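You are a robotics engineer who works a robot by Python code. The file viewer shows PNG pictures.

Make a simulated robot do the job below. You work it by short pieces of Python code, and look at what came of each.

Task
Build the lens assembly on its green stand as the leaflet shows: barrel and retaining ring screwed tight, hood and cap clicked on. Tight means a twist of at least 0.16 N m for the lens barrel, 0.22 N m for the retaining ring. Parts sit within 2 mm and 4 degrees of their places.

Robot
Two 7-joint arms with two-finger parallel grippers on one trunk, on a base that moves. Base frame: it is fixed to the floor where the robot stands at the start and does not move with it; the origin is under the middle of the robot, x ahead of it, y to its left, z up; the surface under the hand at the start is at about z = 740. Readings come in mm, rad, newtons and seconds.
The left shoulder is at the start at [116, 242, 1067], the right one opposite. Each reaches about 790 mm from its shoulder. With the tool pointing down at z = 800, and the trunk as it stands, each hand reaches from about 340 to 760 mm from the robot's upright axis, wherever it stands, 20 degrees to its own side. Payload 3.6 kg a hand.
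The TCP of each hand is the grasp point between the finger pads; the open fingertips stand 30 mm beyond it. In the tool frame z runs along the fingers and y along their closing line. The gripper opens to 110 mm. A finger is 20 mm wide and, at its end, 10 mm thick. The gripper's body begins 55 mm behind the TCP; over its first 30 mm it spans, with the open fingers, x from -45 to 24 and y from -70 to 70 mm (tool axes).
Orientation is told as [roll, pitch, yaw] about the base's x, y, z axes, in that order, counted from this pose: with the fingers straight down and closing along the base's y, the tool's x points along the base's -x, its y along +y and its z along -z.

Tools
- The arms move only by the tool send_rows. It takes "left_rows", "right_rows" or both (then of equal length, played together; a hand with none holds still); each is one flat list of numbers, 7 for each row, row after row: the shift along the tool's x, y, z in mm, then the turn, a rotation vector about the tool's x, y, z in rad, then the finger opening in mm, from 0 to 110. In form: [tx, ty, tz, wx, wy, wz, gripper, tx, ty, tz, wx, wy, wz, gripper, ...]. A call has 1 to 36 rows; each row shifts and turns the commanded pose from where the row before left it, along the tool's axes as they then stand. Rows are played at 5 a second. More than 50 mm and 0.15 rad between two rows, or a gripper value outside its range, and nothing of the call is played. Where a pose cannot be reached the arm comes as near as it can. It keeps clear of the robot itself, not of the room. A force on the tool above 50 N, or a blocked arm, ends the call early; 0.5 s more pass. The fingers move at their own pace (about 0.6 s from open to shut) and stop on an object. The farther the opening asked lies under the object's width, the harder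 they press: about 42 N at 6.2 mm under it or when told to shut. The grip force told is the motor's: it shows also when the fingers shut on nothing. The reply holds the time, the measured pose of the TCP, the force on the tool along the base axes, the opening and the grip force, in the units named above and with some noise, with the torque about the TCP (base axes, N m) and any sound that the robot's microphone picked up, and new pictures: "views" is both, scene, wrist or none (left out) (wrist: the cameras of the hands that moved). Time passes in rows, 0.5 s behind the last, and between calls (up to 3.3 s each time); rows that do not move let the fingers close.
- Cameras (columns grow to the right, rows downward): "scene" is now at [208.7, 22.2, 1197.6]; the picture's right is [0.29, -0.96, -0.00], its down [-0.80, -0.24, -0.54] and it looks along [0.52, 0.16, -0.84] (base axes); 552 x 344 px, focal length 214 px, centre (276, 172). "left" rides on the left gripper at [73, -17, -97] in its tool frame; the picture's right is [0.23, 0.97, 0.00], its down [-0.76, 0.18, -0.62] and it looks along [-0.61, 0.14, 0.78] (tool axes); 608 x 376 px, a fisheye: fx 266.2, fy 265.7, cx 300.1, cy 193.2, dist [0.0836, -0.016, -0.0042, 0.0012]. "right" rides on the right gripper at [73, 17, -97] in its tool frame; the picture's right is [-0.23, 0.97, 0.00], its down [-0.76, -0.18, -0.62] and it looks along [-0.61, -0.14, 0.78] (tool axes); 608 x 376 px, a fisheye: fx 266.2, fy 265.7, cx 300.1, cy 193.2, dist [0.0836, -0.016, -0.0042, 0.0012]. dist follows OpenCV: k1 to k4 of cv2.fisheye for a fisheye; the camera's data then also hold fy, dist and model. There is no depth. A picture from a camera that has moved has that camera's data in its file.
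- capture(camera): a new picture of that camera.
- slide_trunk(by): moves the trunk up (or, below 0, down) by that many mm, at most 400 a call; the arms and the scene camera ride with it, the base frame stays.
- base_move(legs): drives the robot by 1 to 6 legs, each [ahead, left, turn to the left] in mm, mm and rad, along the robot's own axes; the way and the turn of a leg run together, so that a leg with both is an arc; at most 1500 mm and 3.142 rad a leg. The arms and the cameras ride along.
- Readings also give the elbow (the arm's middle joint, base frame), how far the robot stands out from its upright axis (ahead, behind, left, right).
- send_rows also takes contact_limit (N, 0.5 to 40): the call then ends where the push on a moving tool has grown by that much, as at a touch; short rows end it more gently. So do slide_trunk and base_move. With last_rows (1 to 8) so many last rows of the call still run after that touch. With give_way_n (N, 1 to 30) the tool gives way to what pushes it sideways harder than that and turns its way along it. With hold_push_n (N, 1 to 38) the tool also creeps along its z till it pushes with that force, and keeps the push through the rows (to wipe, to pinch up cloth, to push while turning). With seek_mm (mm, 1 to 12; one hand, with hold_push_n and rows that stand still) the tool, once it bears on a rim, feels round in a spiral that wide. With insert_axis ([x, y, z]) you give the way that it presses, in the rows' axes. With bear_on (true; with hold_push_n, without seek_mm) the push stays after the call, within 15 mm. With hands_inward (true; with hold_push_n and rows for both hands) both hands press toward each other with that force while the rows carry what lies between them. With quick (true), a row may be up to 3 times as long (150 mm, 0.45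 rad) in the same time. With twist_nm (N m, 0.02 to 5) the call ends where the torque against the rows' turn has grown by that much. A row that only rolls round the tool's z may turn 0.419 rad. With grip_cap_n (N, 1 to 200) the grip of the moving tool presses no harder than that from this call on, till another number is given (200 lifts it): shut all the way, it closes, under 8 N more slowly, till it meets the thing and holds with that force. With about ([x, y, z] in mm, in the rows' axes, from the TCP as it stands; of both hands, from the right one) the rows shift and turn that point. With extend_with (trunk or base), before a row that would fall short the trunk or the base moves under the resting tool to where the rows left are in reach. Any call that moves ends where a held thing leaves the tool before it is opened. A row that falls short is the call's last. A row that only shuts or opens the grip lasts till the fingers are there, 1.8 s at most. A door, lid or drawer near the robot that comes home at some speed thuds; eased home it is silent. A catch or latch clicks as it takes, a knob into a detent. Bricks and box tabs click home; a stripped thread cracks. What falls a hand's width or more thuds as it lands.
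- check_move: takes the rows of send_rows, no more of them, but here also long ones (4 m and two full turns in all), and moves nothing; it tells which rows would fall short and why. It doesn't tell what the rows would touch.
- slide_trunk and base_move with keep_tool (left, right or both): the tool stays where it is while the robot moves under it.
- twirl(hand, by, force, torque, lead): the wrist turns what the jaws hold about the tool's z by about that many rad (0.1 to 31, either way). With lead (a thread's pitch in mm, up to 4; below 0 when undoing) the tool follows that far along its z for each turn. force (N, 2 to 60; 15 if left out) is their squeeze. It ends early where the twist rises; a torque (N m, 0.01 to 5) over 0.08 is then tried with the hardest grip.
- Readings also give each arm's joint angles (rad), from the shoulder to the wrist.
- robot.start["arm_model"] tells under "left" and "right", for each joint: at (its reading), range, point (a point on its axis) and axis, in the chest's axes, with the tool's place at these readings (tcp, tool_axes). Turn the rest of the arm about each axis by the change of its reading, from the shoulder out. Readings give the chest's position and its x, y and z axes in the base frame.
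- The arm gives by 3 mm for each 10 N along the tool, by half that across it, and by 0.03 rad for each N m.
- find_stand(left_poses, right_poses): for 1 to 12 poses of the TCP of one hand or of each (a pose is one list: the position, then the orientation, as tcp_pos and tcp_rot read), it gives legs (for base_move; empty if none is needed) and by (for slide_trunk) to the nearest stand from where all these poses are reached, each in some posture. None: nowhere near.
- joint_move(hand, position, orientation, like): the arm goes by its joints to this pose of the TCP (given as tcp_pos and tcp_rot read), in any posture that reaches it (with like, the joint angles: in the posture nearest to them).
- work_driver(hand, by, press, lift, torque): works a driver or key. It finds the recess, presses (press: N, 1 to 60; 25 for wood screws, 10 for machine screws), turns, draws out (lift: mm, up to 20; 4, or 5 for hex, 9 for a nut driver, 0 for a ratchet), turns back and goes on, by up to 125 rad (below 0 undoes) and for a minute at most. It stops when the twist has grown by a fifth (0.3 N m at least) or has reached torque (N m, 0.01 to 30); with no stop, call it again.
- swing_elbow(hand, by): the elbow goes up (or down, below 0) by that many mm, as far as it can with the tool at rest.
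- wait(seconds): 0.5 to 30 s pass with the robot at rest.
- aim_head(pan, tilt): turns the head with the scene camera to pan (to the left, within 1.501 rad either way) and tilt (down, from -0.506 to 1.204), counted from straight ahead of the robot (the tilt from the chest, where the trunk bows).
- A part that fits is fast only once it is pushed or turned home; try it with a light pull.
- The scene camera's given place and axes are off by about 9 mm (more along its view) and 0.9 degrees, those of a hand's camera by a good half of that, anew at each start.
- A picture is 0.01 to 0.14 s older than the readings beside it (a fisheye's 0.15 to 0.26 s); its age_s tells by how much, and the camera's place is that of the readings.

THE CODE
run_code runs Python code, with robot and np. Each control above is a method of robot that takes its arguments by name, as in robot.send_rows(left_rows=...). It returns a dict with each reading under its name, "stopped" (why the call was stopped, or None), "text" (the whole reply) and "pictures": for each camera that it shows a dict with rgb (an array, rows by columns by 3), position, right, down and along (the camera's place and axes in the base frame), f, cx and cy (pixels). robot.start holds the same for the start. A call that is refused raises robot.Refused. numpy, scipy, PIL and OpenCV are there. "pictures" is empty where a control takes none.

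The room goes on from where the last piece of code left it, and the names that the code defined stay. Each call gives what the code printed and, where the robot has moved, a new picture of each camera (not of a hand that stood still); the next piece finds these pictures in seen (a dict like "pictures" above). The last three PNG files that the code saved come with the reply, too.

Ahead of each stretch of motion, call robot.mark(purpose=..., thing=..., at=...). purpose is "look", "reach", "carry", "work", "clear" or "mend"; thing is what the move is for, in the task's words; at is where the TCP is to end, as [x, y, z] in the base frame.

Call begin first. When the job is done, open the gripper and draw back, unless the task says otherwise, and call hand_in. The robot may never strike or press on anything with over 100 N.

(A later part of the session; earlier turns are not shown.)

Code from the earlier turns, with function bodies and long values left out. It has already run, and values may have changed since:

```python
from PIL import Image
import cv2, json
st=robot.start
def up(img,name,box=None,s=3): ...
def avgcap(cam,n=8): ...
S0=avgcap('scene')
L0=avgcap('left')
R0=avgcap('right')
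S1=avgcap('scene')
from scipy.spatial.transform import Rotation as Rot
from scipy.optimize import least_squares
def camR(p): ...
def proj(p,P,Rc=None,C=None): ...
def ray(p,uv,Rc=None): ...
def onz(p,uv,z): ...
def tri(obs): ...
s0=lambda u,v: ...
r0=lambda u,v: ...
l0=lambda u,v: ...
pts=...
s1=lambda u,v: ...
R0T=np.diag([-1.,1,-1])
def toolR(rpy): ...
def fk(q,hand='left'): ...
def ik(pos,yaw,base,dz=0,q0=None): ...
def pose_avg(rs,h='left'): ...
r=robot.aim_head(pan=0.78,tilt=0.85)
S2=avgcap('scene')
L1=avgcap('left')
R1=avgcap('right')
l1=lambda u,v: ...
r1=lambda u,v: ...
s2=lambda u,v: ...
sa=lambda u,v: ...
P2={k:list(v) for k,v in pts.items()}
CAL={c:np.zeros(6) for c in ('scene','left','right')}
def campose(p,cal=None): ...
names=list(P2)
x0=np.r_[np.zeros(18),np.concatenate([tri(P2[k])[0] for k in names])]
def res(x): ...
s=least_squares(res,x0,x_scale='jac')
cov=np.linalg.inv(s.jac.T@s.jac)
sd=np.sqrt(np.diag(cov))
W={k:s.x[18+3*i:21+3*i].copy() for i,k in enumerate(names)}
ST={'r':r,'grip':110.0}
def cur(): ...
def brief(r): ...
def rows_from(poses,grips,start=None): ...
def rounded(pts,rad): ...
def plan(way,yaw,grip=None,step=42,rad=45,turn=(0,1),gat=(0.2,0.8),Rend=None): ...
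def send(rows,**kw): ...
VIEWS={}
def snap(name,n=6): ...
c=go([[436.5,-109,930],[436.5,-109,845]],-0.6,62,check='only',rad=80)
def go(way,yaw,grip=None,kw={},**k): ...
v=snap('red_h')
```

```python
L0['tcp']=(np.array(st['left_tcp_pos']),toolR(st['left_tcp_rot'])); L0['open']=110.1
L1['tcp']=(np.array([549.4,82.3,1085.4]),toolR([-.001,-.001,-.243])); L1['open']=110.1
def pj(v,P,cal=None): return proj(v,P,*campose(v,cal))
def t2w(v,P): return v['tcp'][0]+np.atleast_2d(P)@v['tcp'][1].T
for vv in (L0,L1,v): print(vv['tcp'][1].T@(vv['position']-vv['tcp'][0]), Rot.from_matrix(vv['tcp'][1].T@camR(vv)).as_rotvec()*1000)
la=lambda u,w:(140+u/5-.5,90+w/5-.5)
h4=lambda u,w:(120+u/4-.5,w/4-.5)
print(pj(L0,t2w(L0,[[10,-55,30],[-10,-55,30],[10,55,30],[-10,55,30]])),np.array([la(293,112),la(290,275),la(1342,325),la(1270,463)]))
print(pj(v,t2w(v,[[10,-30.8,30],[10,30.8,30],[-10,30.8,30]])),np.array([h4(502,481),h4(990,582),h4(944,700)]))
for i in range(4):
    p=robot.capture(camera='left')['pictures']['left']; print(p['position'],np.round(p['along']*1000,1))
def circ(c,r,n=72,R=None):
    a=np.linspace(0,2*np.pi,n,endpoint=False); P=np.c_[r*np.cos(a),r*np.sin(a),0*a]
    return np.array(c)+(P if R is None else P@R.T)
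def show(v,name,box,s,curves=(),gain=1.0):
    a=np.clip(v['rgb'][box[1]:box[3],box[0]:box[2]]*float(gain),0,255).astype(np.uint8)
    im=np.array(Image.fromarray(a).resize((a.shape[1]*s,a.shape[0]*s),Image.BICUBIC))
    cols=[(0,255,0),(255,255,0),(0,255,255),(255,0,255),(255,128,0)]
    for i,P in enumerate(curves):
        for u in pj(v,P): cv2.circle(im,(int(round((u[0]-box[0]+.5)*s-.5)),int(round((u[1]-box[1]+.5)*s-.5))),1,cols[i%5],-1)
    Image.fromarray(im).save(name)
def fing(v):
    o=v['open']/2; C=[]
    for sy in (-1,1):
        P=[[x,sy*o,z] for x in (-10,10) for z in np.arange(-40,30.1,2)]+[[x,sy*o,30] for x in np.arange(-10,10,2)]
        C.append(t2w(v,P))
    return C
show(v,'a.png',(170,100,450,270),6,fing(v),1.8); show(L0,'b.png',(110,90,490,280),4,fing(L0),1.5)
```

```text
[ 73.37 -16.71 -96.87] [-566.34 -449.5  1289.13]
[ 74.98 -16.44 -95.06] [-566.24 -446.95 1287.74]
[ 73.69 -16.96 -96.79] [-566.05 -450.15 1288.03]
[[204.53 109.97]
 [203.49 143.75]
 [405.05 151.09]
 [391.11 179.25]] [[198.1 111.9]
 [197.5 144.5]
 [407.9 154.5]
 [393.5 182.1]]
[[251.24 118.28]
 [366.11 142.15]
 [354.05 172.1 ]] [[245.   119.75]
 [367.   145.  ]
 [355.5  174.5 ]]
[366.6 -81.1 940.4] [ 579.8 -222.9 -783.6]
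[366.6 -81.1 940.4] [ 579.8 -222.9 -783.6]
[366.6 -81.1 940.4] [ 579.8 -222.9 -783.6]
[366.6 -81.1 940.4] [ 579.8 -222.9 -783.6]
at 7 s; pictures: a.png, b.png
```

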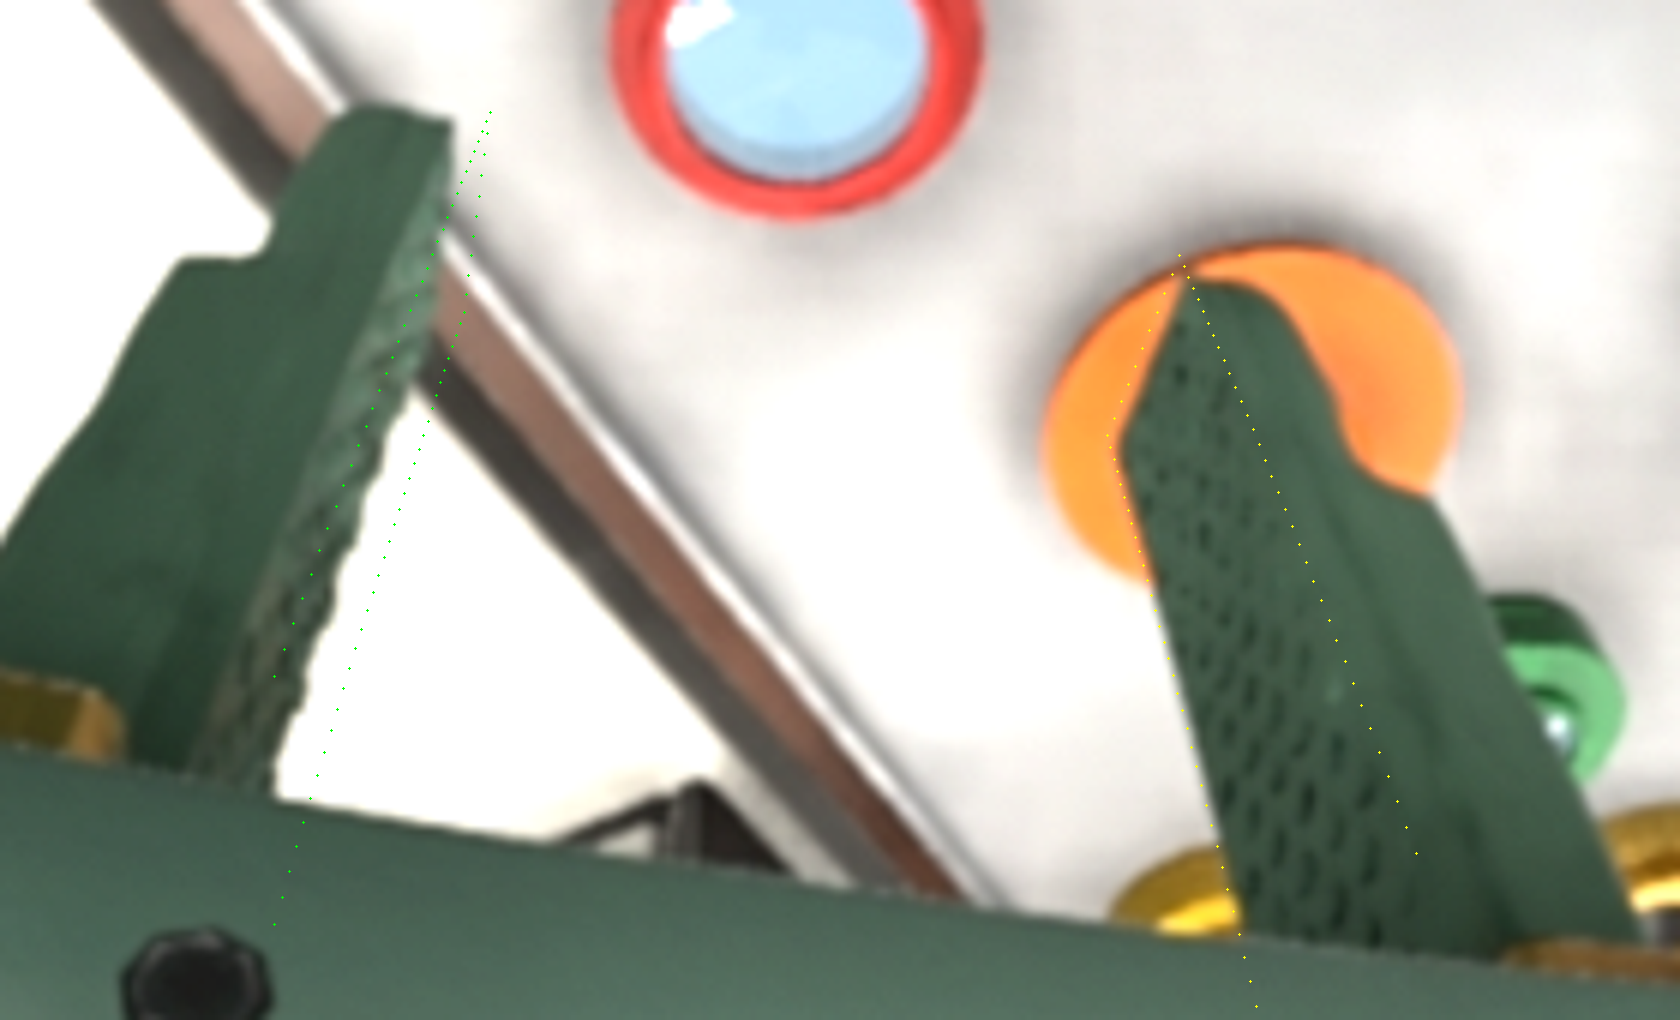

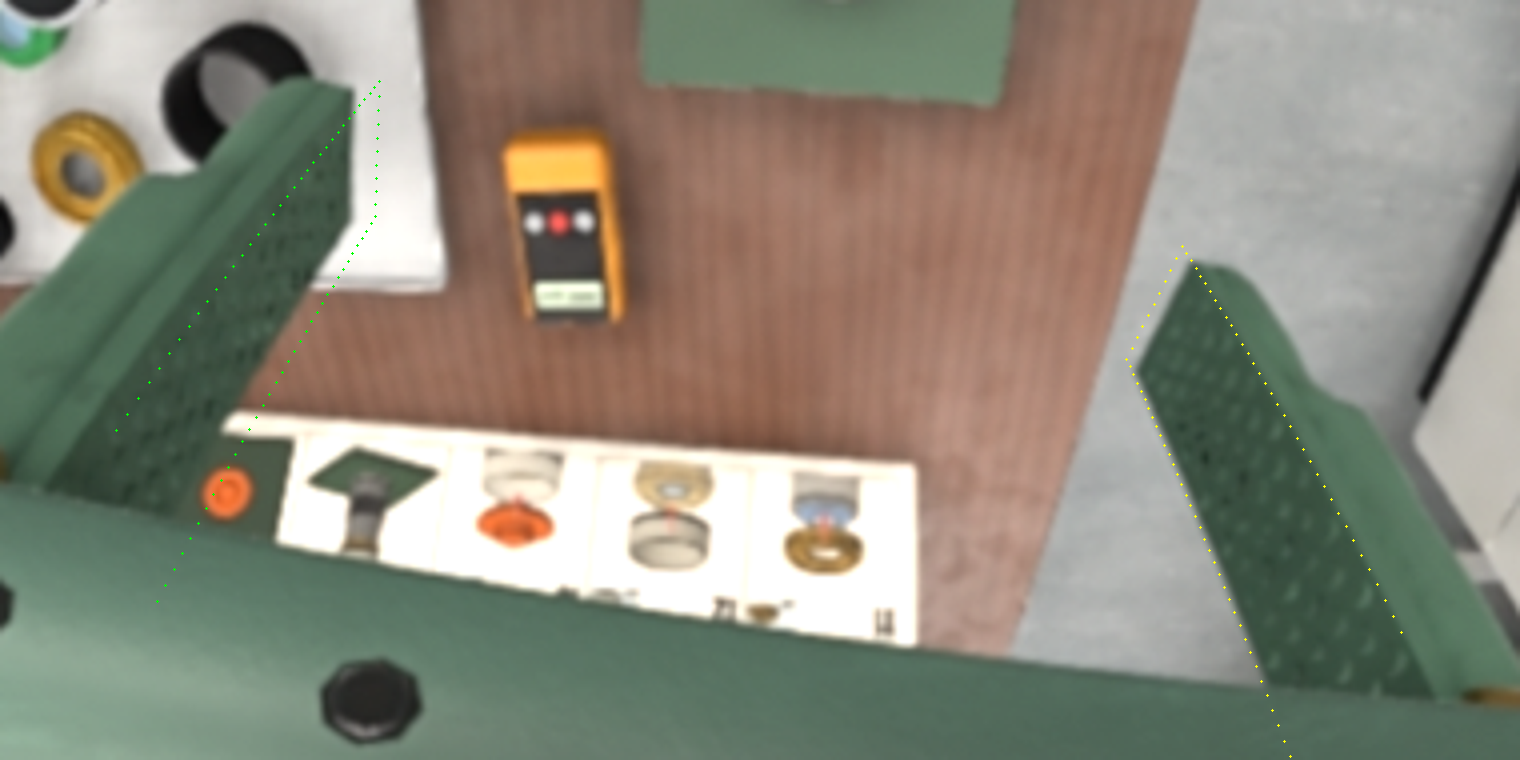

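```python
for vv,p,e in [(R0,st['right_tcp_pos'],st['right_tcp_rot']),(R1,[354.4,-319.6,1021.2],[-.0025,.002,-.246])]:
    print(vv['position'],toolR(e).T@(vv['position']-np.array(p)))
print(robot.capture(camera='right')['pictures']['right']['position'],ST['r']['right_tcp_pos'],ST['r']['right_tcp_rot'])
print(L0['position'],L1['position'],S2['position'],robot.capture(camera='scene')['pictures']['scene']['position'])
print(ST['r']['text'])
up(v['rgb'],'a.png',(430,0,608,280),5)
```

```text
[ 307.6 -140.  1118.3] [ 73.4   18.1  -98.33]
[ 290.  -285.7 1118. ] [ 70.91  16.95 -96.7 ]
[ 290.  -285.8 1118. ] [354.3, -319.6, 1021.2] [-0.002, 0.002, -0.246]
[ 396.6  263.  1180.9] [ 472.6   84.5 1180.4] [ 230.3  -63.5 1209.9] [ 229.9  -63.4 1210.6]
clock: 6.9
left_tcp_pos: [437.0, -108.3, 843.5]
left_tcp_rot: [0.002, 0.002, -0.598]
left_force: [-0.2, 0.0, 0.0]
left_moment: [-0.02, 0.02, 0.01]
left_opening: 61.6
left_grasp_force: 0.0
left_joint angles: [2.009, 0.433, -1.859, 2.135, 2.046, -1.56, 1.782]
left_elbow: [502.6, 162.4, 1106.7]
right_tcp_pos: [354.3, -319.6, 1021.2]
right_tcp_rot: [-0.002, 0.002, -0.246]
right_force: [-0.4, 0.0, -0.4]
right_moment: [0.04, 0.01, 0.04]
right_opening: 110.1
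right_grasp_force: 0.0
right_joint angles: [2.213, 0.777, -1.429, 2.25, -1.833, 2.112, -2.344]
right_elbow: [248.8, -583.2, 1158.5]
left joints allow a turn about the tool's z of: [5.411, -1.92]
trunk travel left (down, up): [-185.0, 578.0]
robot x, y, heading: [24.8, -77.1, -0.248]
stands out: [478.0, 309.0, 412.0, 505.0]
chest position: [118.4, -98.8, 1072.4]
chest axes: [[0.9346, -0.2333, -0.2685], [0.2422, 0.9702, 0.0], [0.2605, -0.065, 0.9633]]
head pan, tilt: [0.78, 0.848]
at 7 s; pictures: a.png
```

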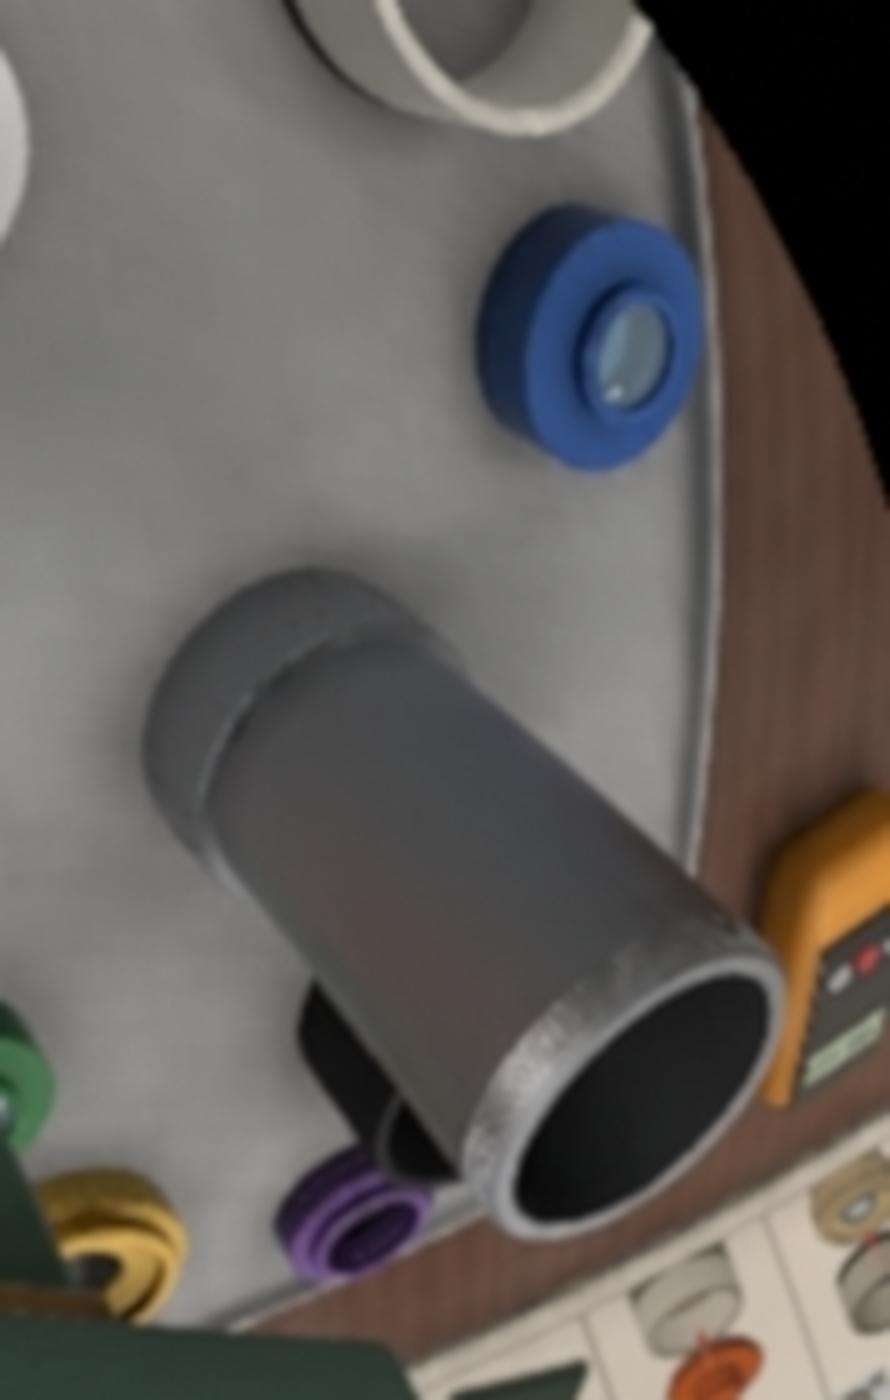

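```python
from scipy.ndimage import map_coordinates, gaussian_filter1d
a_=0.2285; ct=0.783; stl=np.sqrt(1-ct*ct)
rt=np.array([np.sin(a_),np.cos(a_),0]); al=np.array([-stl*np.cos(a_),stl*np.sin(a_),ct]); RN=np.c_[rt,np.cross(al,rt),al]; TN=np.array([73.2,-17,-96.8])
def toolpose(v):
    R=camR(v)@RN.T; return np.array(v['position'])-R@TN,R
def cur(): return toolpose(robot.capture(camera='left')['pictures']['left'])
def rpy(R): return Rot.from_matrix(R@R0T).as_euler('xyz')
for vv in (L0,L1,v): vv['tcp']=toolpose(vv); print(vv['tcp'][0],rpy(vv['tcp'][1])*1000)
V1=v
h5=lambda u,w:(430+u/5-.5,w/5-.5)
P2['white'].append((V1,h4(1141,122))); P2['barrel'].append((V1,h5(643,1097))); P2['blue'].append((V1,h5(633,355))); P2['button'].append((V1,h5(868,958))); P2['red'].append((V1,h4(731,442))); P2['purple'].append((V1,h5(372,1233)))
FO=[(110.1,10,-1,la(293,112)),(110.1,-10,-1,la(290,275)),(110.1,10,1,la(1342,325)),(110.1,-10,1,la(1270,463)),(61.6,10,-1,h4(502,481)),(61.6,10,1,h4(990,582)),(61.6,-10,1,h4(944,700))]
def pjt(P,c=None):
    c=CAL['left'] if c is None else c
    return proj(L0,P,RN@Rot.from_rotvec(c[3:]).as_matrix(),TN+RN@c[:3])
def fres(c,e):
    o=[]
    for op,x,sy,uv in FO: o+=list((pjt([x*(1+e[1]/10),sy*(op/2+e[0]),30+e[2]],c)[0]-uv)/0.5)
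    return o+[e[0]/2,e[1]/1,e[2]/0.7]
x0=np.r_[s.x,0,0,0]
s2_=least_squares(lambda x:np.r_[res(x[:-3]),fres(x[6:12],x[-3:])],x0,x_scale='jac',loss='soft_l1'); sd=np.sqrt(np.diag(np.linalg.inv(s2_.jac.T@s2_.jac)))
print(np.sqrt(np.mean(s2_.fun**2)),s2_.fun[-17:],s2_.x[-3:])
for i,c in enumerate(CAL): CAL[c]=s2_.x[6*i:6*i+6].copy(); print(c,CAL[c][:3],np.degrees(CAL[c][3:]),sd[6*i:6*i+3],np.degrees(sd[6*i+3:6*i+6]))
W={k:s2_.x[18+3*i:21+3*i].copy() for i,k in enumerate(names)}
for i,k in enumerate(names): print(k,W[k],sd[18+3*i:21+3*i])
```

```text
[ 469.85  280.29 1084.19] [ 0.48 -1.13  3.29]
[ 547.7    83.53 1083.57] [   0.26    0.52 -241.62]
[ 436.64 -108.05  843.52] [   1.61    1.42 -597.92]
0.9821746603257702 [-0.07 -0.22 -0.06  0.59 -1.08  0.54 -0.    0.01  0.1  -0.21  0.87 -0.06 -0.09 -0.61  0.66 -0.39 -0.21] [ 1.32 -0.39 -0.15]
scene [-8.32  4.35 -3.11] [ 0.31 -0.71 -0.26] [1.7  1.8  1.13] [0.19 0.18 0.1 ]
left [-0.96  3.61  7.8 ] [-0.03 -0.46  0.24] [0.26 0.54 1.11] [0.11 0.09 0.05]
right [ 1.24 -6.19 -1.3 ] [ 0.29  0.26 -0.08] [0.94 1.43 1.51] [0.19 0.16 0.09]
red [ 436.22 -108.33  758.73] [0.69 0.37 1.53]
white [404.48 -29.99 768.  ] [0.63 0.48 1.69]
blue [461.22 100.8  760.58] [0.75 0.52 1.35]
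orange [512.22 -68.33 763.  ] [0.81 0.51 1.43]
yellow [627.25 -94.61 761.91] [1.17 0.67 1.53]
green [584.66 -39.04 760.56] [1.04 0.56 1.52]
black [701.11 -85.99 760.15] [1.7  0.76 1.74]
gold [660.37 -11.98 756.7 ] [1.43 0.7  1.73]
barrel [521.48  37.02 846.35] [0.7  0.41 1.21]
hood [389.91  73.29 764.67] [0.96 0.99 2.4 ]
mount [483.45 310.36 782.44] [0.99 0.83 1.72]
button [636.04 224.52 767.75] [1.17 0.65 1.58]
leafcap [821.28  63.41 787.11] [1.55 0.84 1.75]
leafBL [753.81 426.52 746.4 ] [2.02 1.49 2.42]
purple [678.87  70.67 757.98] [1.32 0.67 1.49]
sleeve [604.58  76.48 780.6 ] [1.66 0.61 1.86]
at 7 s; pictures: none, as the robot has not moved
```

```python
def edges(v,c,r,R=None,arc=None,w=2.5,n=72,sign=0,chan=None,minmag=3):
    """edge points of a circle; arc=(a0,a1) in degrees counted from the direction toward the camera"""
    a=np.linspace(0,2*np.pi,n,endpoint=False); Rm=np.eye(3) if R is None else R
    d=Rm.T@(campose(v)[1]-np.array(c)); a0=np.arctan2(d[1],d[0])
    if arc is not None:
        arcs=arc if hasattr(arc[0],'__len__') else [arc]; m=np.zeros(n,bool)
        for lo,hi in arcs: m|=((np.degrees(a-a0)-lo)%360)<=(hi-lo)
        a=a[m]
    U=lambda a,r:pj(v,np.array(c)+np.c_[r*np.cos(a),r*np.sin(a),0*a]@Rm.T)
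    u=U(a,r); t=U(a+.01,r)-U(a-.01,r); nn=np.c_[t[:,1],-t[:,0]]; nn/=np.linalg.norm(nn,axis=1)[:,None]
    nn*=np.sign(np.sum(nn*(U(a,r+.5)-u),1))[:,None]
    ss=np.arange(-w-1.5,w+1.51,.1); img=v['rgb'].astype(float)
    X=u[:,None,:]+ss[None,:,None]*nn[:,None,:]
    pr=np.stack([map_coordinates(img[...,k],[X[...,1],X[...,0]],order=1,mode='nearest') for k in range(3)],-1)
    g=gaussian_filter1d(pr,5,axis=1,order=1)*10
    if chan is not None: mag=sign*(g@np.array(chan,float))
    elif sign: mag=sign*g.mean(-1)
    else: mag=np.linalg.norm(g,axis=-1)/1.73
    mag=mag[:,15:-15]; s_=ss[15:-15]; k=mag.argmax(1)
    ok=(k>0)&(k<len(s_)-1)&(mag.max(1)>minmag)&(u[:,0]>3)&(u[:,1]>3)&(u[:,0]<img.shape[1]-4)&(u[:,1]<img.shape[0]-4)
    return a[ok],(u+s_[k][:,None]*nn)[ok],nn[ok]
def eres(v,c,r,E,R=None,cal=None):
    a,u,nn=E; P=np.c_[r*np.cos(a),r*np.sin(a),0*a]
    if len(a)==0: return np.zeros(0)
    return np.sum((pj(v,np.array(c)+(P if R is None else P@R.T),cal)-u)*nn,1)
# circles: name -> part, r, z
XY={k:W[k][:2].copy() for k in ['red','white','blue','orange','yellow','green','black','gold','barrel','hood','mount','purple','sleeve']}
def cs(part,L): return [circ([*XY[part],z],r) for r,z in L]
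show(V1,'a.png',(255,0,455,160),7,cs('red',[(22,741),(22,754),(15,759)])+cs('white',[(22,741),(22,763),(10,768)]))
show(V1,'b.png',(430,0,608,280),5,cs('blue',[(22,741),(22,756),(9,760)])+cs('barrel',[(29,741),(29,758),(23,846),(26,846)])+cs('hood',[(31,741),(31,765)]))
show(L0,'c.png',(260,5,385,125),10,cs('mount',[(31,762),(15,782),(19,782)]))
```

```text
at 7 s; pictures: a.png, b.png, c.png
```

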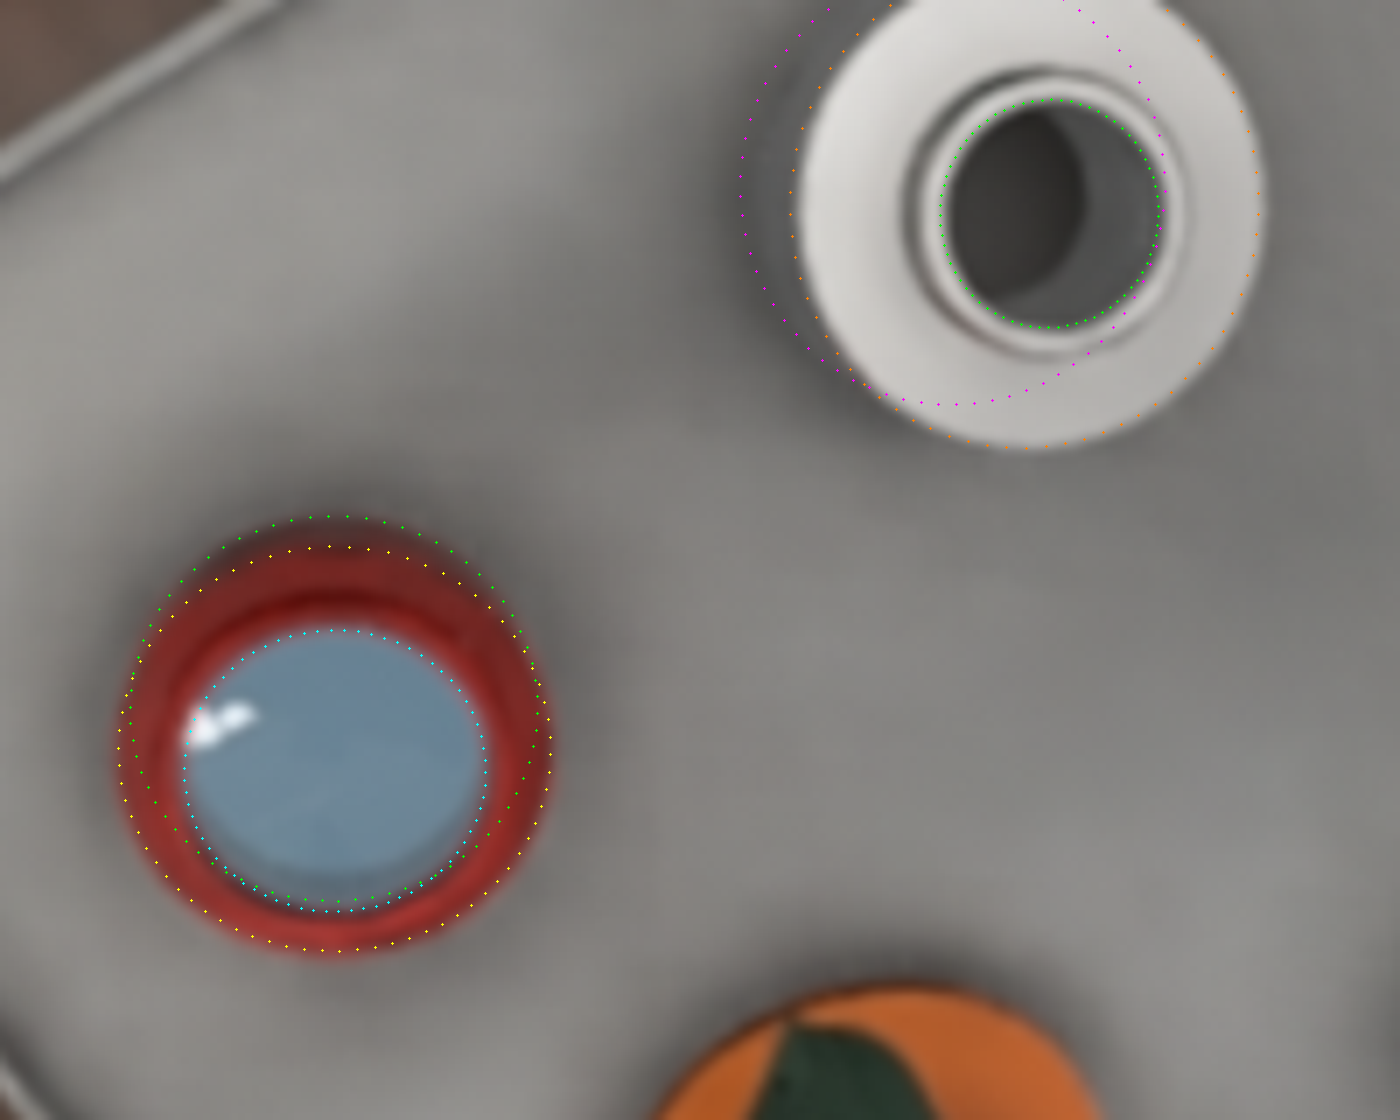

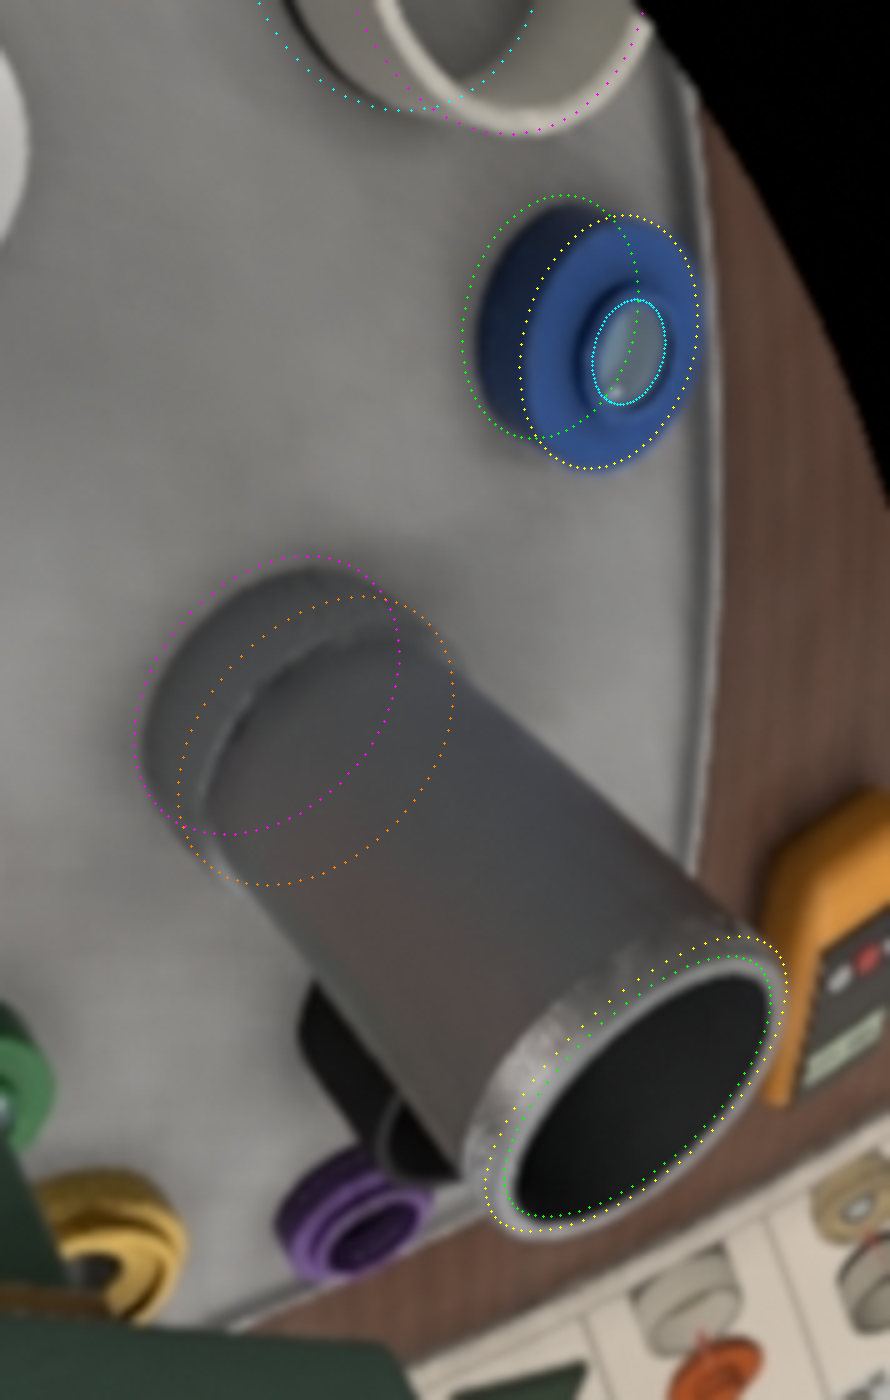

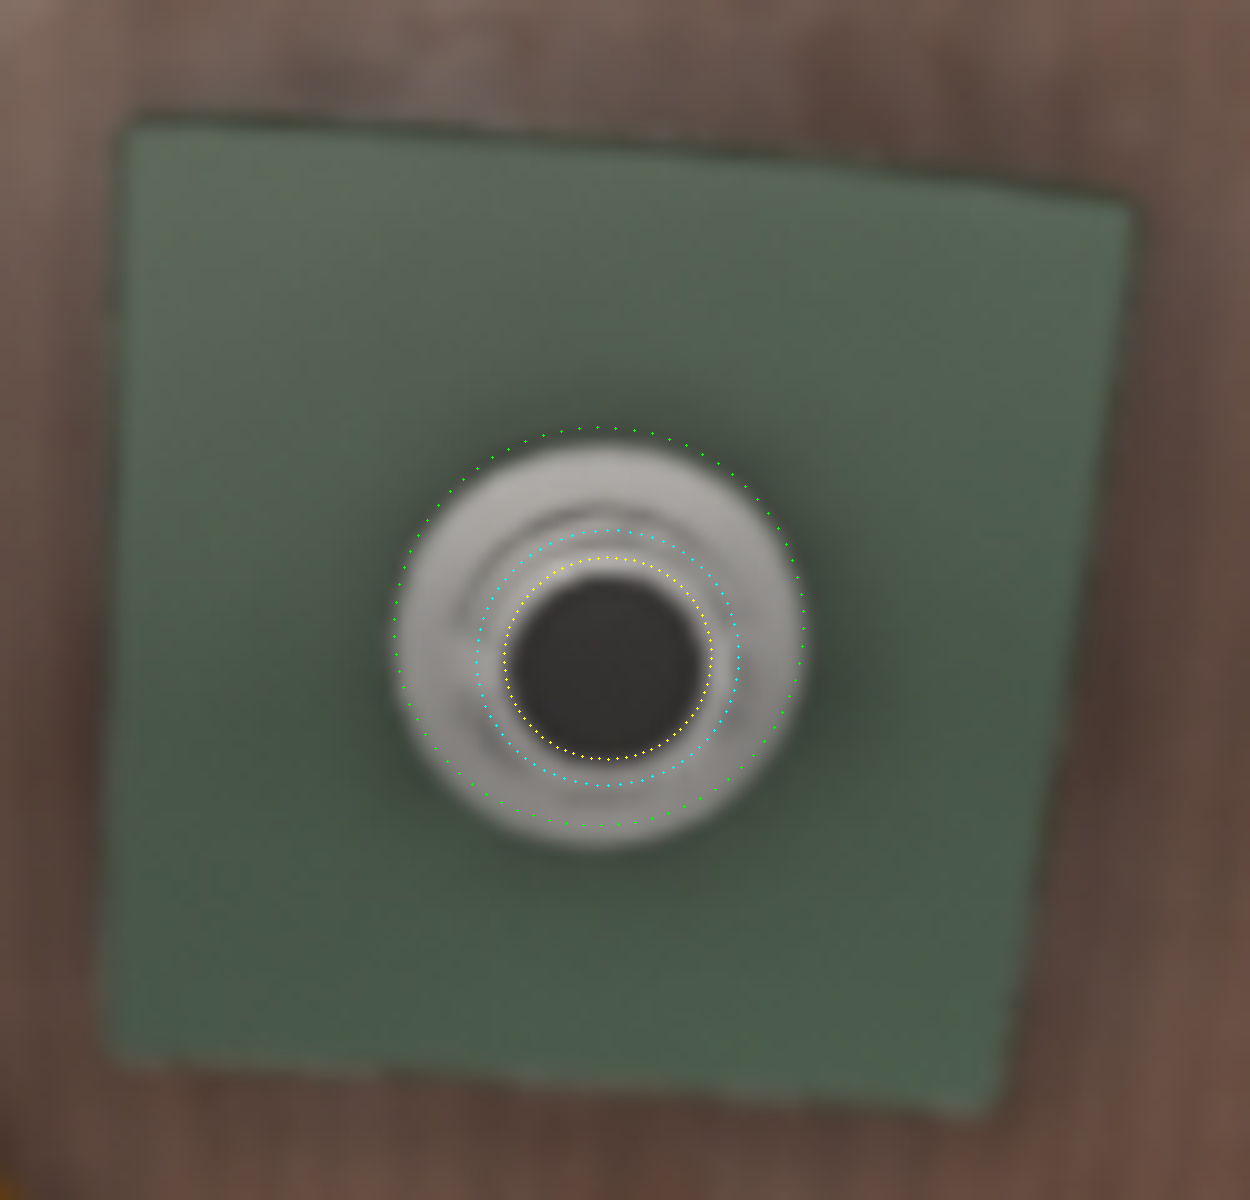

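```python
VIEWS.update(L0=L0,L1=L1,R0=R0,R1=R1,S0=S0,S1=S1,S2=S2)
for k,vv in VIEWS.items(): vv['name']=k
def campose(p,cal=None):
    cal=CAL if cal is None else cal
    c=cal[p['cam']]; R=camR(p); C=np.array(p['position'])+R@c[:3]; R=R@Rot.from_rotvec(c[3:]).as_matrix()
    nm=p.get('name')
    if nm in ('L0','R0','S0','S1') and 'st0' in cal:
        b=cal['st0']; Z=Rot.from_rotvec([0,0,b[2]]).as_matrix(); R=Z@R; C=Z@C+[b[0],b[1],0]
    if 'v_'+str(nm) in cal:
        d=cal['v_'+nm]; R=Rot.from_rotvec(d[3:]).as_matrix()@R; C=C+d[:3]
    return R,C
def snap(name,n=6):
    v=avgcap('left',n); v['cam']='left'; v['tcp']=toolpose(v); v['open']=ST['r']['left_opening']; v['name']=name; v['read']=(ST['r']['left_tcp_pos'],ST['r']['left_tcp_rot']); VIEWS[name]=v
    print(name,'true tcp',v['tcp'][0],rpy(v['tcp'][1])*1000); return v
CI={'white_o':['white',22,764],'white_i':['white',10,768],'barrel_i':['barrel',22.5,847],'barrel_b':['barrel',28,743],'mount_i':['mount',14,782],'mount_f':['mount',31.5,762],
    'blue_o':['blue',22,757],'blue_b':['blue',22,743],'red_o':['red',22,755],'red_b':['red',22,743],'red_i':['red',15,759],'orange_o':['orange',31,752],'green_o':['green',22,757],'yellow_o':['yellow',22,757],'hood_o':['hood',31,768],'hood_i':['hood',28,768]}
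CR={k:np.array(c[1:],float) for k,c in CI.items()}
RG=[1,-.5,-.5];BL=[-.6,0,.8];GR=[-.6,1,-.4];OR=[.8,0,-.8]
OB=[('red_h','white_o',dict(sign=-1)),('red_h','white_i',dict(sign=1,w=1.8)),('R0','white_o',dict(sign=-1)),('R1','white_o',dict(sign=-1)),('S0','white_o',dict(sign=-1)),('S2','white_o',dict(sign=-1))]
OB+=[(k,'barrel_i',dict(sign=1,w=2)) for k in ('red_h','L0','L1','R1','S0','S1','S2')]+[(k,'barrel_b',dict(sign=1,arc=(-70,70))) for k in ('red_h','R1')]
OB+=[(k,'mount_i',dict(sign=1,w=2)) for k in ('L0','L1','R0','S0','S2')]+[(k,'mount_f',dict(sign=-1)) for k in ('L0','L1')]
OB+=[(k,'blue_o',dict(sign=-1,chan=BL)) for k in ('red_h','L0','R0','R1')]+[('red_h','blue_b',dict(sign=1,arc=(-70,70)))]
OB+=[('red_h','red_o',dict(sign=-1,chan=RG,w=2)),('red_h','red_i',dict(sign=1,chan=RG,arc=(-60,220)))]
OB+=[(k,'orange_o',dict(sign=-1,chan=OR)) for k in ('L1','R0','R1','S0','S2')]+[('L1','green_o',dict(sign=-1,chan=GR))]
OB+=[(k,'hood_o',dict(sign=-1,w=2)) for k in ('red_h','R0','S0','S2')]+[(k,'hood_i',dict(sign=1,w=2)) for k in ('red_h','R0','S0','S2')]
CAL['st0']=np.zeros(3); FE=s2_.x[-3:].copy(); PW={k:W[k].copy() for k in ('button','leafcap','leafBL')}
def BA(it=3,verbose=True,vs=(0.4,0.001)):
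    global FE
    for _ in range(it):
        E=[edges(VIEWS[vn],[*XY[CI[c][0]],CR[c][1]],CR[c][0],n=48,**kw) for vn,c,kw in OB]
        vs_=sorted({o[0] for o in OB}); cs_=sorted({o[1] for o in OB}); ps=sorted({CI[c][0] for c in cs_})
        for vn in vs_: CAL.setdefault('v_'+vn,np.zeros(6))
        keys=[('c',k) for k in CAL]+[('x',k) for k in ps]+[('r',k) for k in cs_]+[('p',k) for k in PW]+[('f','f')]
        D={'c':CAL,'x':XY,'r':CR,'p':PW,'f':{'f':FE}}; idx={};n=0
        for t,k in keys: idx[t,k]=slice(n,n+len(D[t][k])); n+=len(D[t][k])
        x=np.concatenate([D[t][k] for t,k in keys])
        blocks=[]
        def ck(vn): 
            l=[VIEWS[vn]['cam']]+(['v_'+vn] if 'v_'+vn in CAL else [])+(['st0'] if vn in ('L0','R0','S0','S1') else []); return l
        for (vn,c,kw),e in zip(OB,E):
            if len(e[0])<4: continue
            blocks.append(([('c',k) for k in ck(vn)]+[('x',CI[c][0]),('r',c)],lambda g,vn=vn,c=c,e=e:eres(VIEWS[vn],[*g['x',CI[c][0]],g['r',c][1]],g['r',c][0],e,None,{k:g['c',k] for k in ck(vn)})/0.9,True))
        for k in PW:
            for p,uv in P2[k]:
                vn=p['name']; blocks.append(([('c',q) for q in ck(vn)]+[('p',k)],lambda g,vn=vn,k=k,uv=uv:(pj(VIEWS[vn],g['p',k],{q:g['c',q] for q in ck(vn)})[0]-uv)/0.5,False))
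        blocks.append(([('c','left'),('f','f')],lambda g:np.array(fres(g['c','left'],g['f','f'])),False))
        for k in CAL:
            sg={'scene':[6]*3+[.01]*3,'left':[3.5]*3+[.006]*3,'right':[3.5]*3+[.006]*3,'st0':[2,2,.005]}.get(k,[vs[0]]*3+[vs[1]]*3)
            blocks.append(([('c',k)],lambda g,k=k,sg=sg:g['c',k]/sg,False))
        for c in cs_: blocks.append(([('r',c)],lambda g,c=c:(g['r',c]-CI[c][1:])/[3 if not c.endswith('_b') else .5,5],False))
        for gn in range(4):
            H=np.zeros((n,n));b=np.zeros(n)
            for ks,f,rob in blocks:
                g={k:x[idx[k]].copy() for k in ks}; r_=f(g); w=1/np.sqrt(1+(r_/0.5)**2) if rob else np.ones(len(r_)); J=[];I=[]
                for k in ks:
                    for j in range(len(g[k])):
                        g[k][j]+=1e-5; J.append((f(g)-r_)/1e-5); g[k][j]-=1e-5; I.append(idx[k].start+j)
                J=np.array(J).T*w[:,None]; H[np.ix_(I,I)]+=J.T@J; b[I]+=J.T@(r_*w)
            H+=1e-6*np.eye(n); x=x-np.linalg.solve(H,b)
        sd=np.sqrt(np.diag(np.linalg.inv(H)))
        for t,k in keys: D[t][k]=x[idx[t,k]].copy()
        FE=D['f']['f']
    for k in CAL:
        if verbose or k=='left': print(k,CAL[k][:3],CAL[k][3:]*1000,sd[idx['c',k]][:3])
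    print('FE',FE)
    for k in ps: print(k,XY[k],sd[idx['x',k]],{c:list(CR[c].round(1)) for c in cs_ if CI[c][0]==k})
    if verbose: print([(vn,c,len(e[0]),round(float(np.median(np.abs(eres(VIEWS[vn],[*XY[CI[c][0]],CR[c][1]],CR[c][0],e)))),2)) for (vn,c,kw),e in zip(OB,E) if len(e[0])])
np.set_printoptions(legacy='1.25') if np.__version__>='2' else None
BA()
```

```text
scene [-8.73  2.1  -3.31] [  2.99 -11.69  -4.64] [1.4  1.54 1.15]
left [-1.28  3.45  8.14] [-1.28 -5.96  3.65] [0.29 0.47 0.9 ]
right [ 1.75 -5.9  -3.44] [ 5.31 -0.15 -0.17] [1.03 1.24 1.3 ]
st0 [-0.46  0.34  0.  ] [] [0.55 0.79 0.  ]
v_L0 [-0.26 -0.07 -0.  ] [-0.08  0.74 -0.29] [0.37 0.37 0.37]
v_L1 [ 0.29 -0.06  0.01] [-0.35 -0.57  0.04] [0.35 0.35 0.35]
v_R0 [0.22 0.12 0.03] [ 0.32 -0.5  -0.33] [0.37 0.37 0.37]
v_R1 [-0.31 -0.   -0.05] [-0.12  0.69  0.33] [0.37 0.37 0.38]
v_S0 [ 0.03 -0.04  0.01] [-0.05 -0.16  0.05] [0.36 0.36 0.37]
v_S1 [-0.01 -0.   -0.03] [-0.06  0.18 -0.03] [0.38 0.36 0.38]
v_S2 [-0.06  0.06  0.02] [0.18 0.01 0.11] [0.37 0.37 0.37]
v_red_h [ 0.1  -0.01 -0.02] [ 0.06 -0.27  0.31] [0.37 0.36 0.37]
FE [ 1.21 -0.42 -0.16]
barrel [522.25  37.09] [0.65 0.43] {'barrel_b': [28.3, 742.9], 'barrel_i': [21.9, 847.4]}
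blue [461.55 101.22] [0.71 0.53] {'blue_b': [22.0, 743.8], 'blue_o': [21.9, 756.9]}
green [585.77 -38.37] [1.46 1.6 ] {'green_o': [22.0, 757.0]}
hood [390.88  74.26] [0.64 0.61] {'hood_i': [26.3, 766.6], 'hood_o': [30.1, 767.2]}
mount [484.25 311.4 ] [0.93 0.7 ] {'mount_f': [30.9, 766.8], 'mount_i': [14.2, 782.1]}
orange [513.35 -68.26] [0.76 0.51] {'orange_o': [29.9, 751.6]}
red [ 436.41 -108.35] [1.34 0.64] {'red_i': [15.3, 759.4], 'red_o': [22.2, 754.7]}
white [405.04 -29.57] [0.6  0.48] {'white_i': [10.2, 767.6], 'white_o': [21.8, 762.9]}
[('red_h', 'white_o', 37, 0.09), ('red_h', 'white_i', 48, 0.09), ('R0', 'white_o', 48, 0.1), ('R1', 'white_o', 48, 0.1), ('S0', 'white_o', 48, 0.1), ('S2', 'white_o', 48, 0.1), ('red_h', 'barrel_i', 48, 0.19), ('L0', 'barrel_i', 48, 0.15), ('L1', 'barrel_i', 48, 0.1), ('R1', 'barrel_i', 48, 0.1), ('S0', 'barrel_i', 48, 0.1), ('S1', 'barrel_i', 48, 0.1), ('S2', 'barrel_i', 48, 0.1), ('red_h', 'barrel_b', 19, 0.12), ('R1', 'barrel_b', 19, 0.11), ('L0', 'mount_i', 48, 0.1), ('L1', 'mount_i', 48, 0.0), ('R0', 'mount_i', 48, 0.1), ('S0', 'mount_i', 48, 0.1), ('S2', 'mount_i', 48, 0.1), ('L0', 'mount_f', 48, 0.11), ('L1', 'mount_f', 46, 0.1), ('red_h', 'blue_o', 48, 0.11), ('L0', 'blue_o', 48, 0.1), ('R0', 'blue_o', 48, 0.19), ('R1', 'blue_o', 48, 0.2), ('red_h', 'blue_b', 18, 0.1), ('red_h', 'red_o', 48, 0.12), ('red_h', 'red_i', 37, 0.1), ('L1', 'orange_o', 48, 0.1), ('R0', 'orange_o', 48, 0.1), ('R1', 'orange_o', 48, 0.1), ('S0', 'orange_o', 48, 0.1), ('S2', 'orange_o', 48, 0.1), ('L1', 'green_o', 48, 0.19), ('red_h', 'hood_o', 18, 0.26), ('R0', 'hood_o', 48, 0.1), ('S0', 'hood_o', 48, 0.1), ('S2', 'hood_o', 48, 0.1), ('red_h', 'hood_i', 16, 0.14), ('R0', 'hood_i', 48, 0.1), ('S0', 'hood_i', 48, 0.1), ('S2', 'hood_i', 48, 0.1)]
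at 7 s; pictures: none, as the robot has not moved
```

```python
robot.mark(purpose='reach',thing='red lens',at=[436.4,-108.4,775.5])
go([[436.4,-108.4,775.5]],-0.6,step=25)
v=snap('red_g'); show(v,'a.png',(200,70,420,240),6,cs('red',[(22,743),(22,755),(15.3,759.4)]))
```

```text
clock=8.5 | stopped=None | tcp_pos=[434.6, -108.2, 774.6] | tcp_rot=[0.002, 0.002, -0.596] | force=[0.6, -1.1, 0.4] | moment=[-0.01, 0.01, -0.02] | opening=61.6 | grasp_force=0.0 | joint angles=[1.85, 0.408, -1.934, 2.084, 1.829, -1.494, 1.784] | elbow=[509.3, 151.5, 1059.8] | chest position=[118.4, -98.8, 1072.4]
   >> left joints allow a turn about the tool's z of: [4.887, -1.222]
red_g true tcp [ 435.16 -108.69  775.52] [   0.71   -0.08 -596.35]
at 9 s; pictures: scene, left, a.png
```

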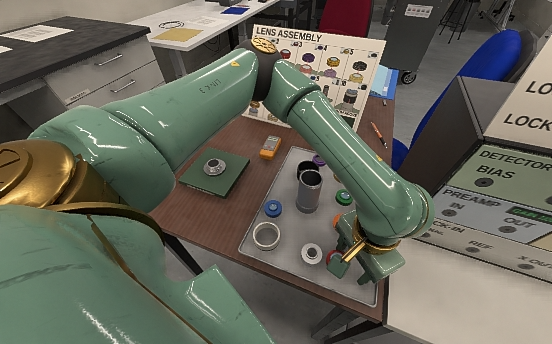

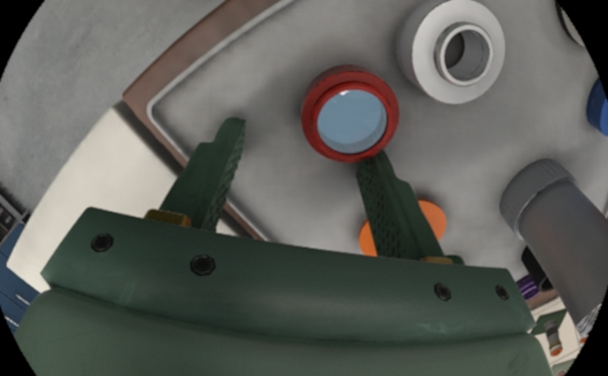

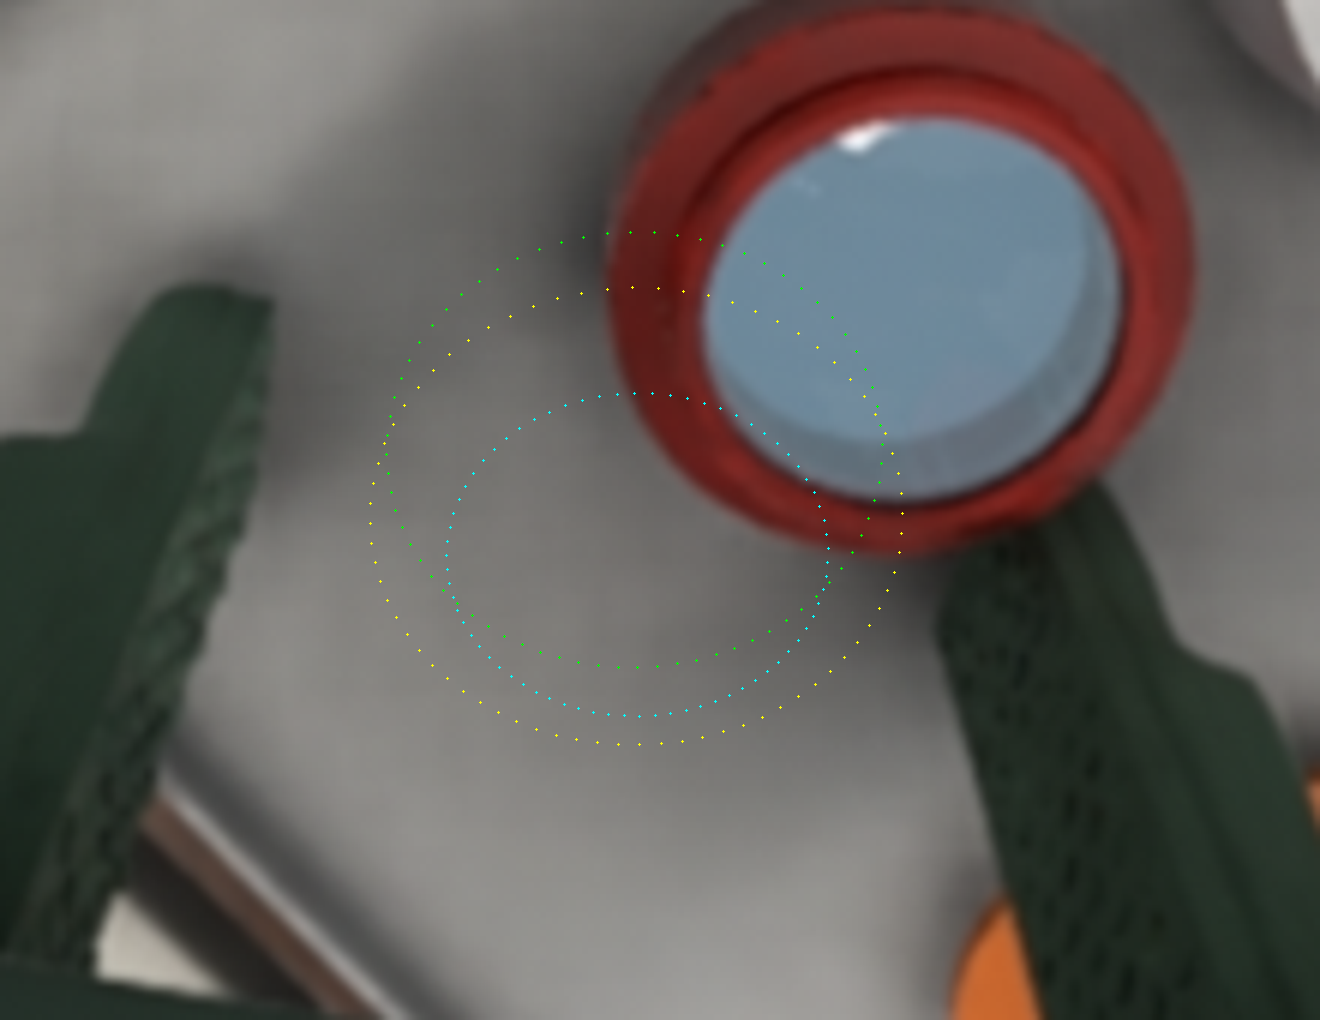

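```python
v=snap('red_g'); 
show(v,'a.png',(190,0,608,290),3,cs('red',[(22,743),(22,755)])+cs('white',[(22,763),(10.2,767.6)])+cs('barrel',[(28.3,743)])+cs('orange',[(30,751.6)])+cs('blue',[(22,757)]))
R2=avgcap('right'); R2['cam']='right'; show(R2,'b.png',(400,0,560,150),8,cs('red',[(22,743),(22,755)]))
S3=avgcap('scene'); S3['cam']='scene'; show(S3,'c.png',(280,200,420,310),9,cs('red',[(22,743),(22,755)]))
def onzc(v,uv,z):
    R,C=campose(v); d=ray(v,uv,R); return C+d*((z-C[2])/d[:,2])[:,None]
print(onzc(v,(200+912/6,70+308/6),759.4))
print(ST['r']['text'])
```

```text
red_g true tcp [ 435.16 -108.69  775.52] [   0.71   -0.08 -596.35]
[[422.98 -81.5  759.4 ]]
clock: 8.5
left_tcp_pos: [434.6, -108.2, 774.6]
left_tcp_rot: [0.002, 0.002, -0.596]
left_force: [0.6, -1.1, 0.4]
left_moment: [-0.01, 0.01, -0.02]
left_opening: 61.6
left_grasp_force: 0.0
left_joint angles: [1.85, 0.408, -1.934, 2.084, 1.829, -1.494, 1.784]
left_elbow: [509.3, 151.5, 1059.8]
right_tcp_pos: [354.4, -319.7, 1021.2]
right_tcp_rot: [-0.002, 0.002, -0.246]
right_force: [-0.3, -1.0, -0.1]
right_moment: [0.01, -0.02, 0.01]
right_opening: 110.1
right_grasp_force: 0.1
right_joint angles: [2.213, 0.777, -1.429, 2.25, -1.833, 2.112, -2.344]
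right_elbow: [248.8, -583.2, 1158.5]
left joints allow a turn about the tool's z of: [4.887, -1.222]
trunk travel left (down, up): [-185.0, 578.0]
robot x, y, heading: [24.8, -77.1, -0.248]
stands out: [481.0, 309.0, 407.0, 505.0]
chest position: [118.4, -98.8, 1072.4]
chest axes: [[0.9346, -0.2333, -0.2685], [0.2422, 0.9702, 0.0], [0.2605, -0.0651, 0.9633]]
head pan, tilt: [0.78, 0.848]
at 9 s; pictures: a.png, b.png, c.png
```

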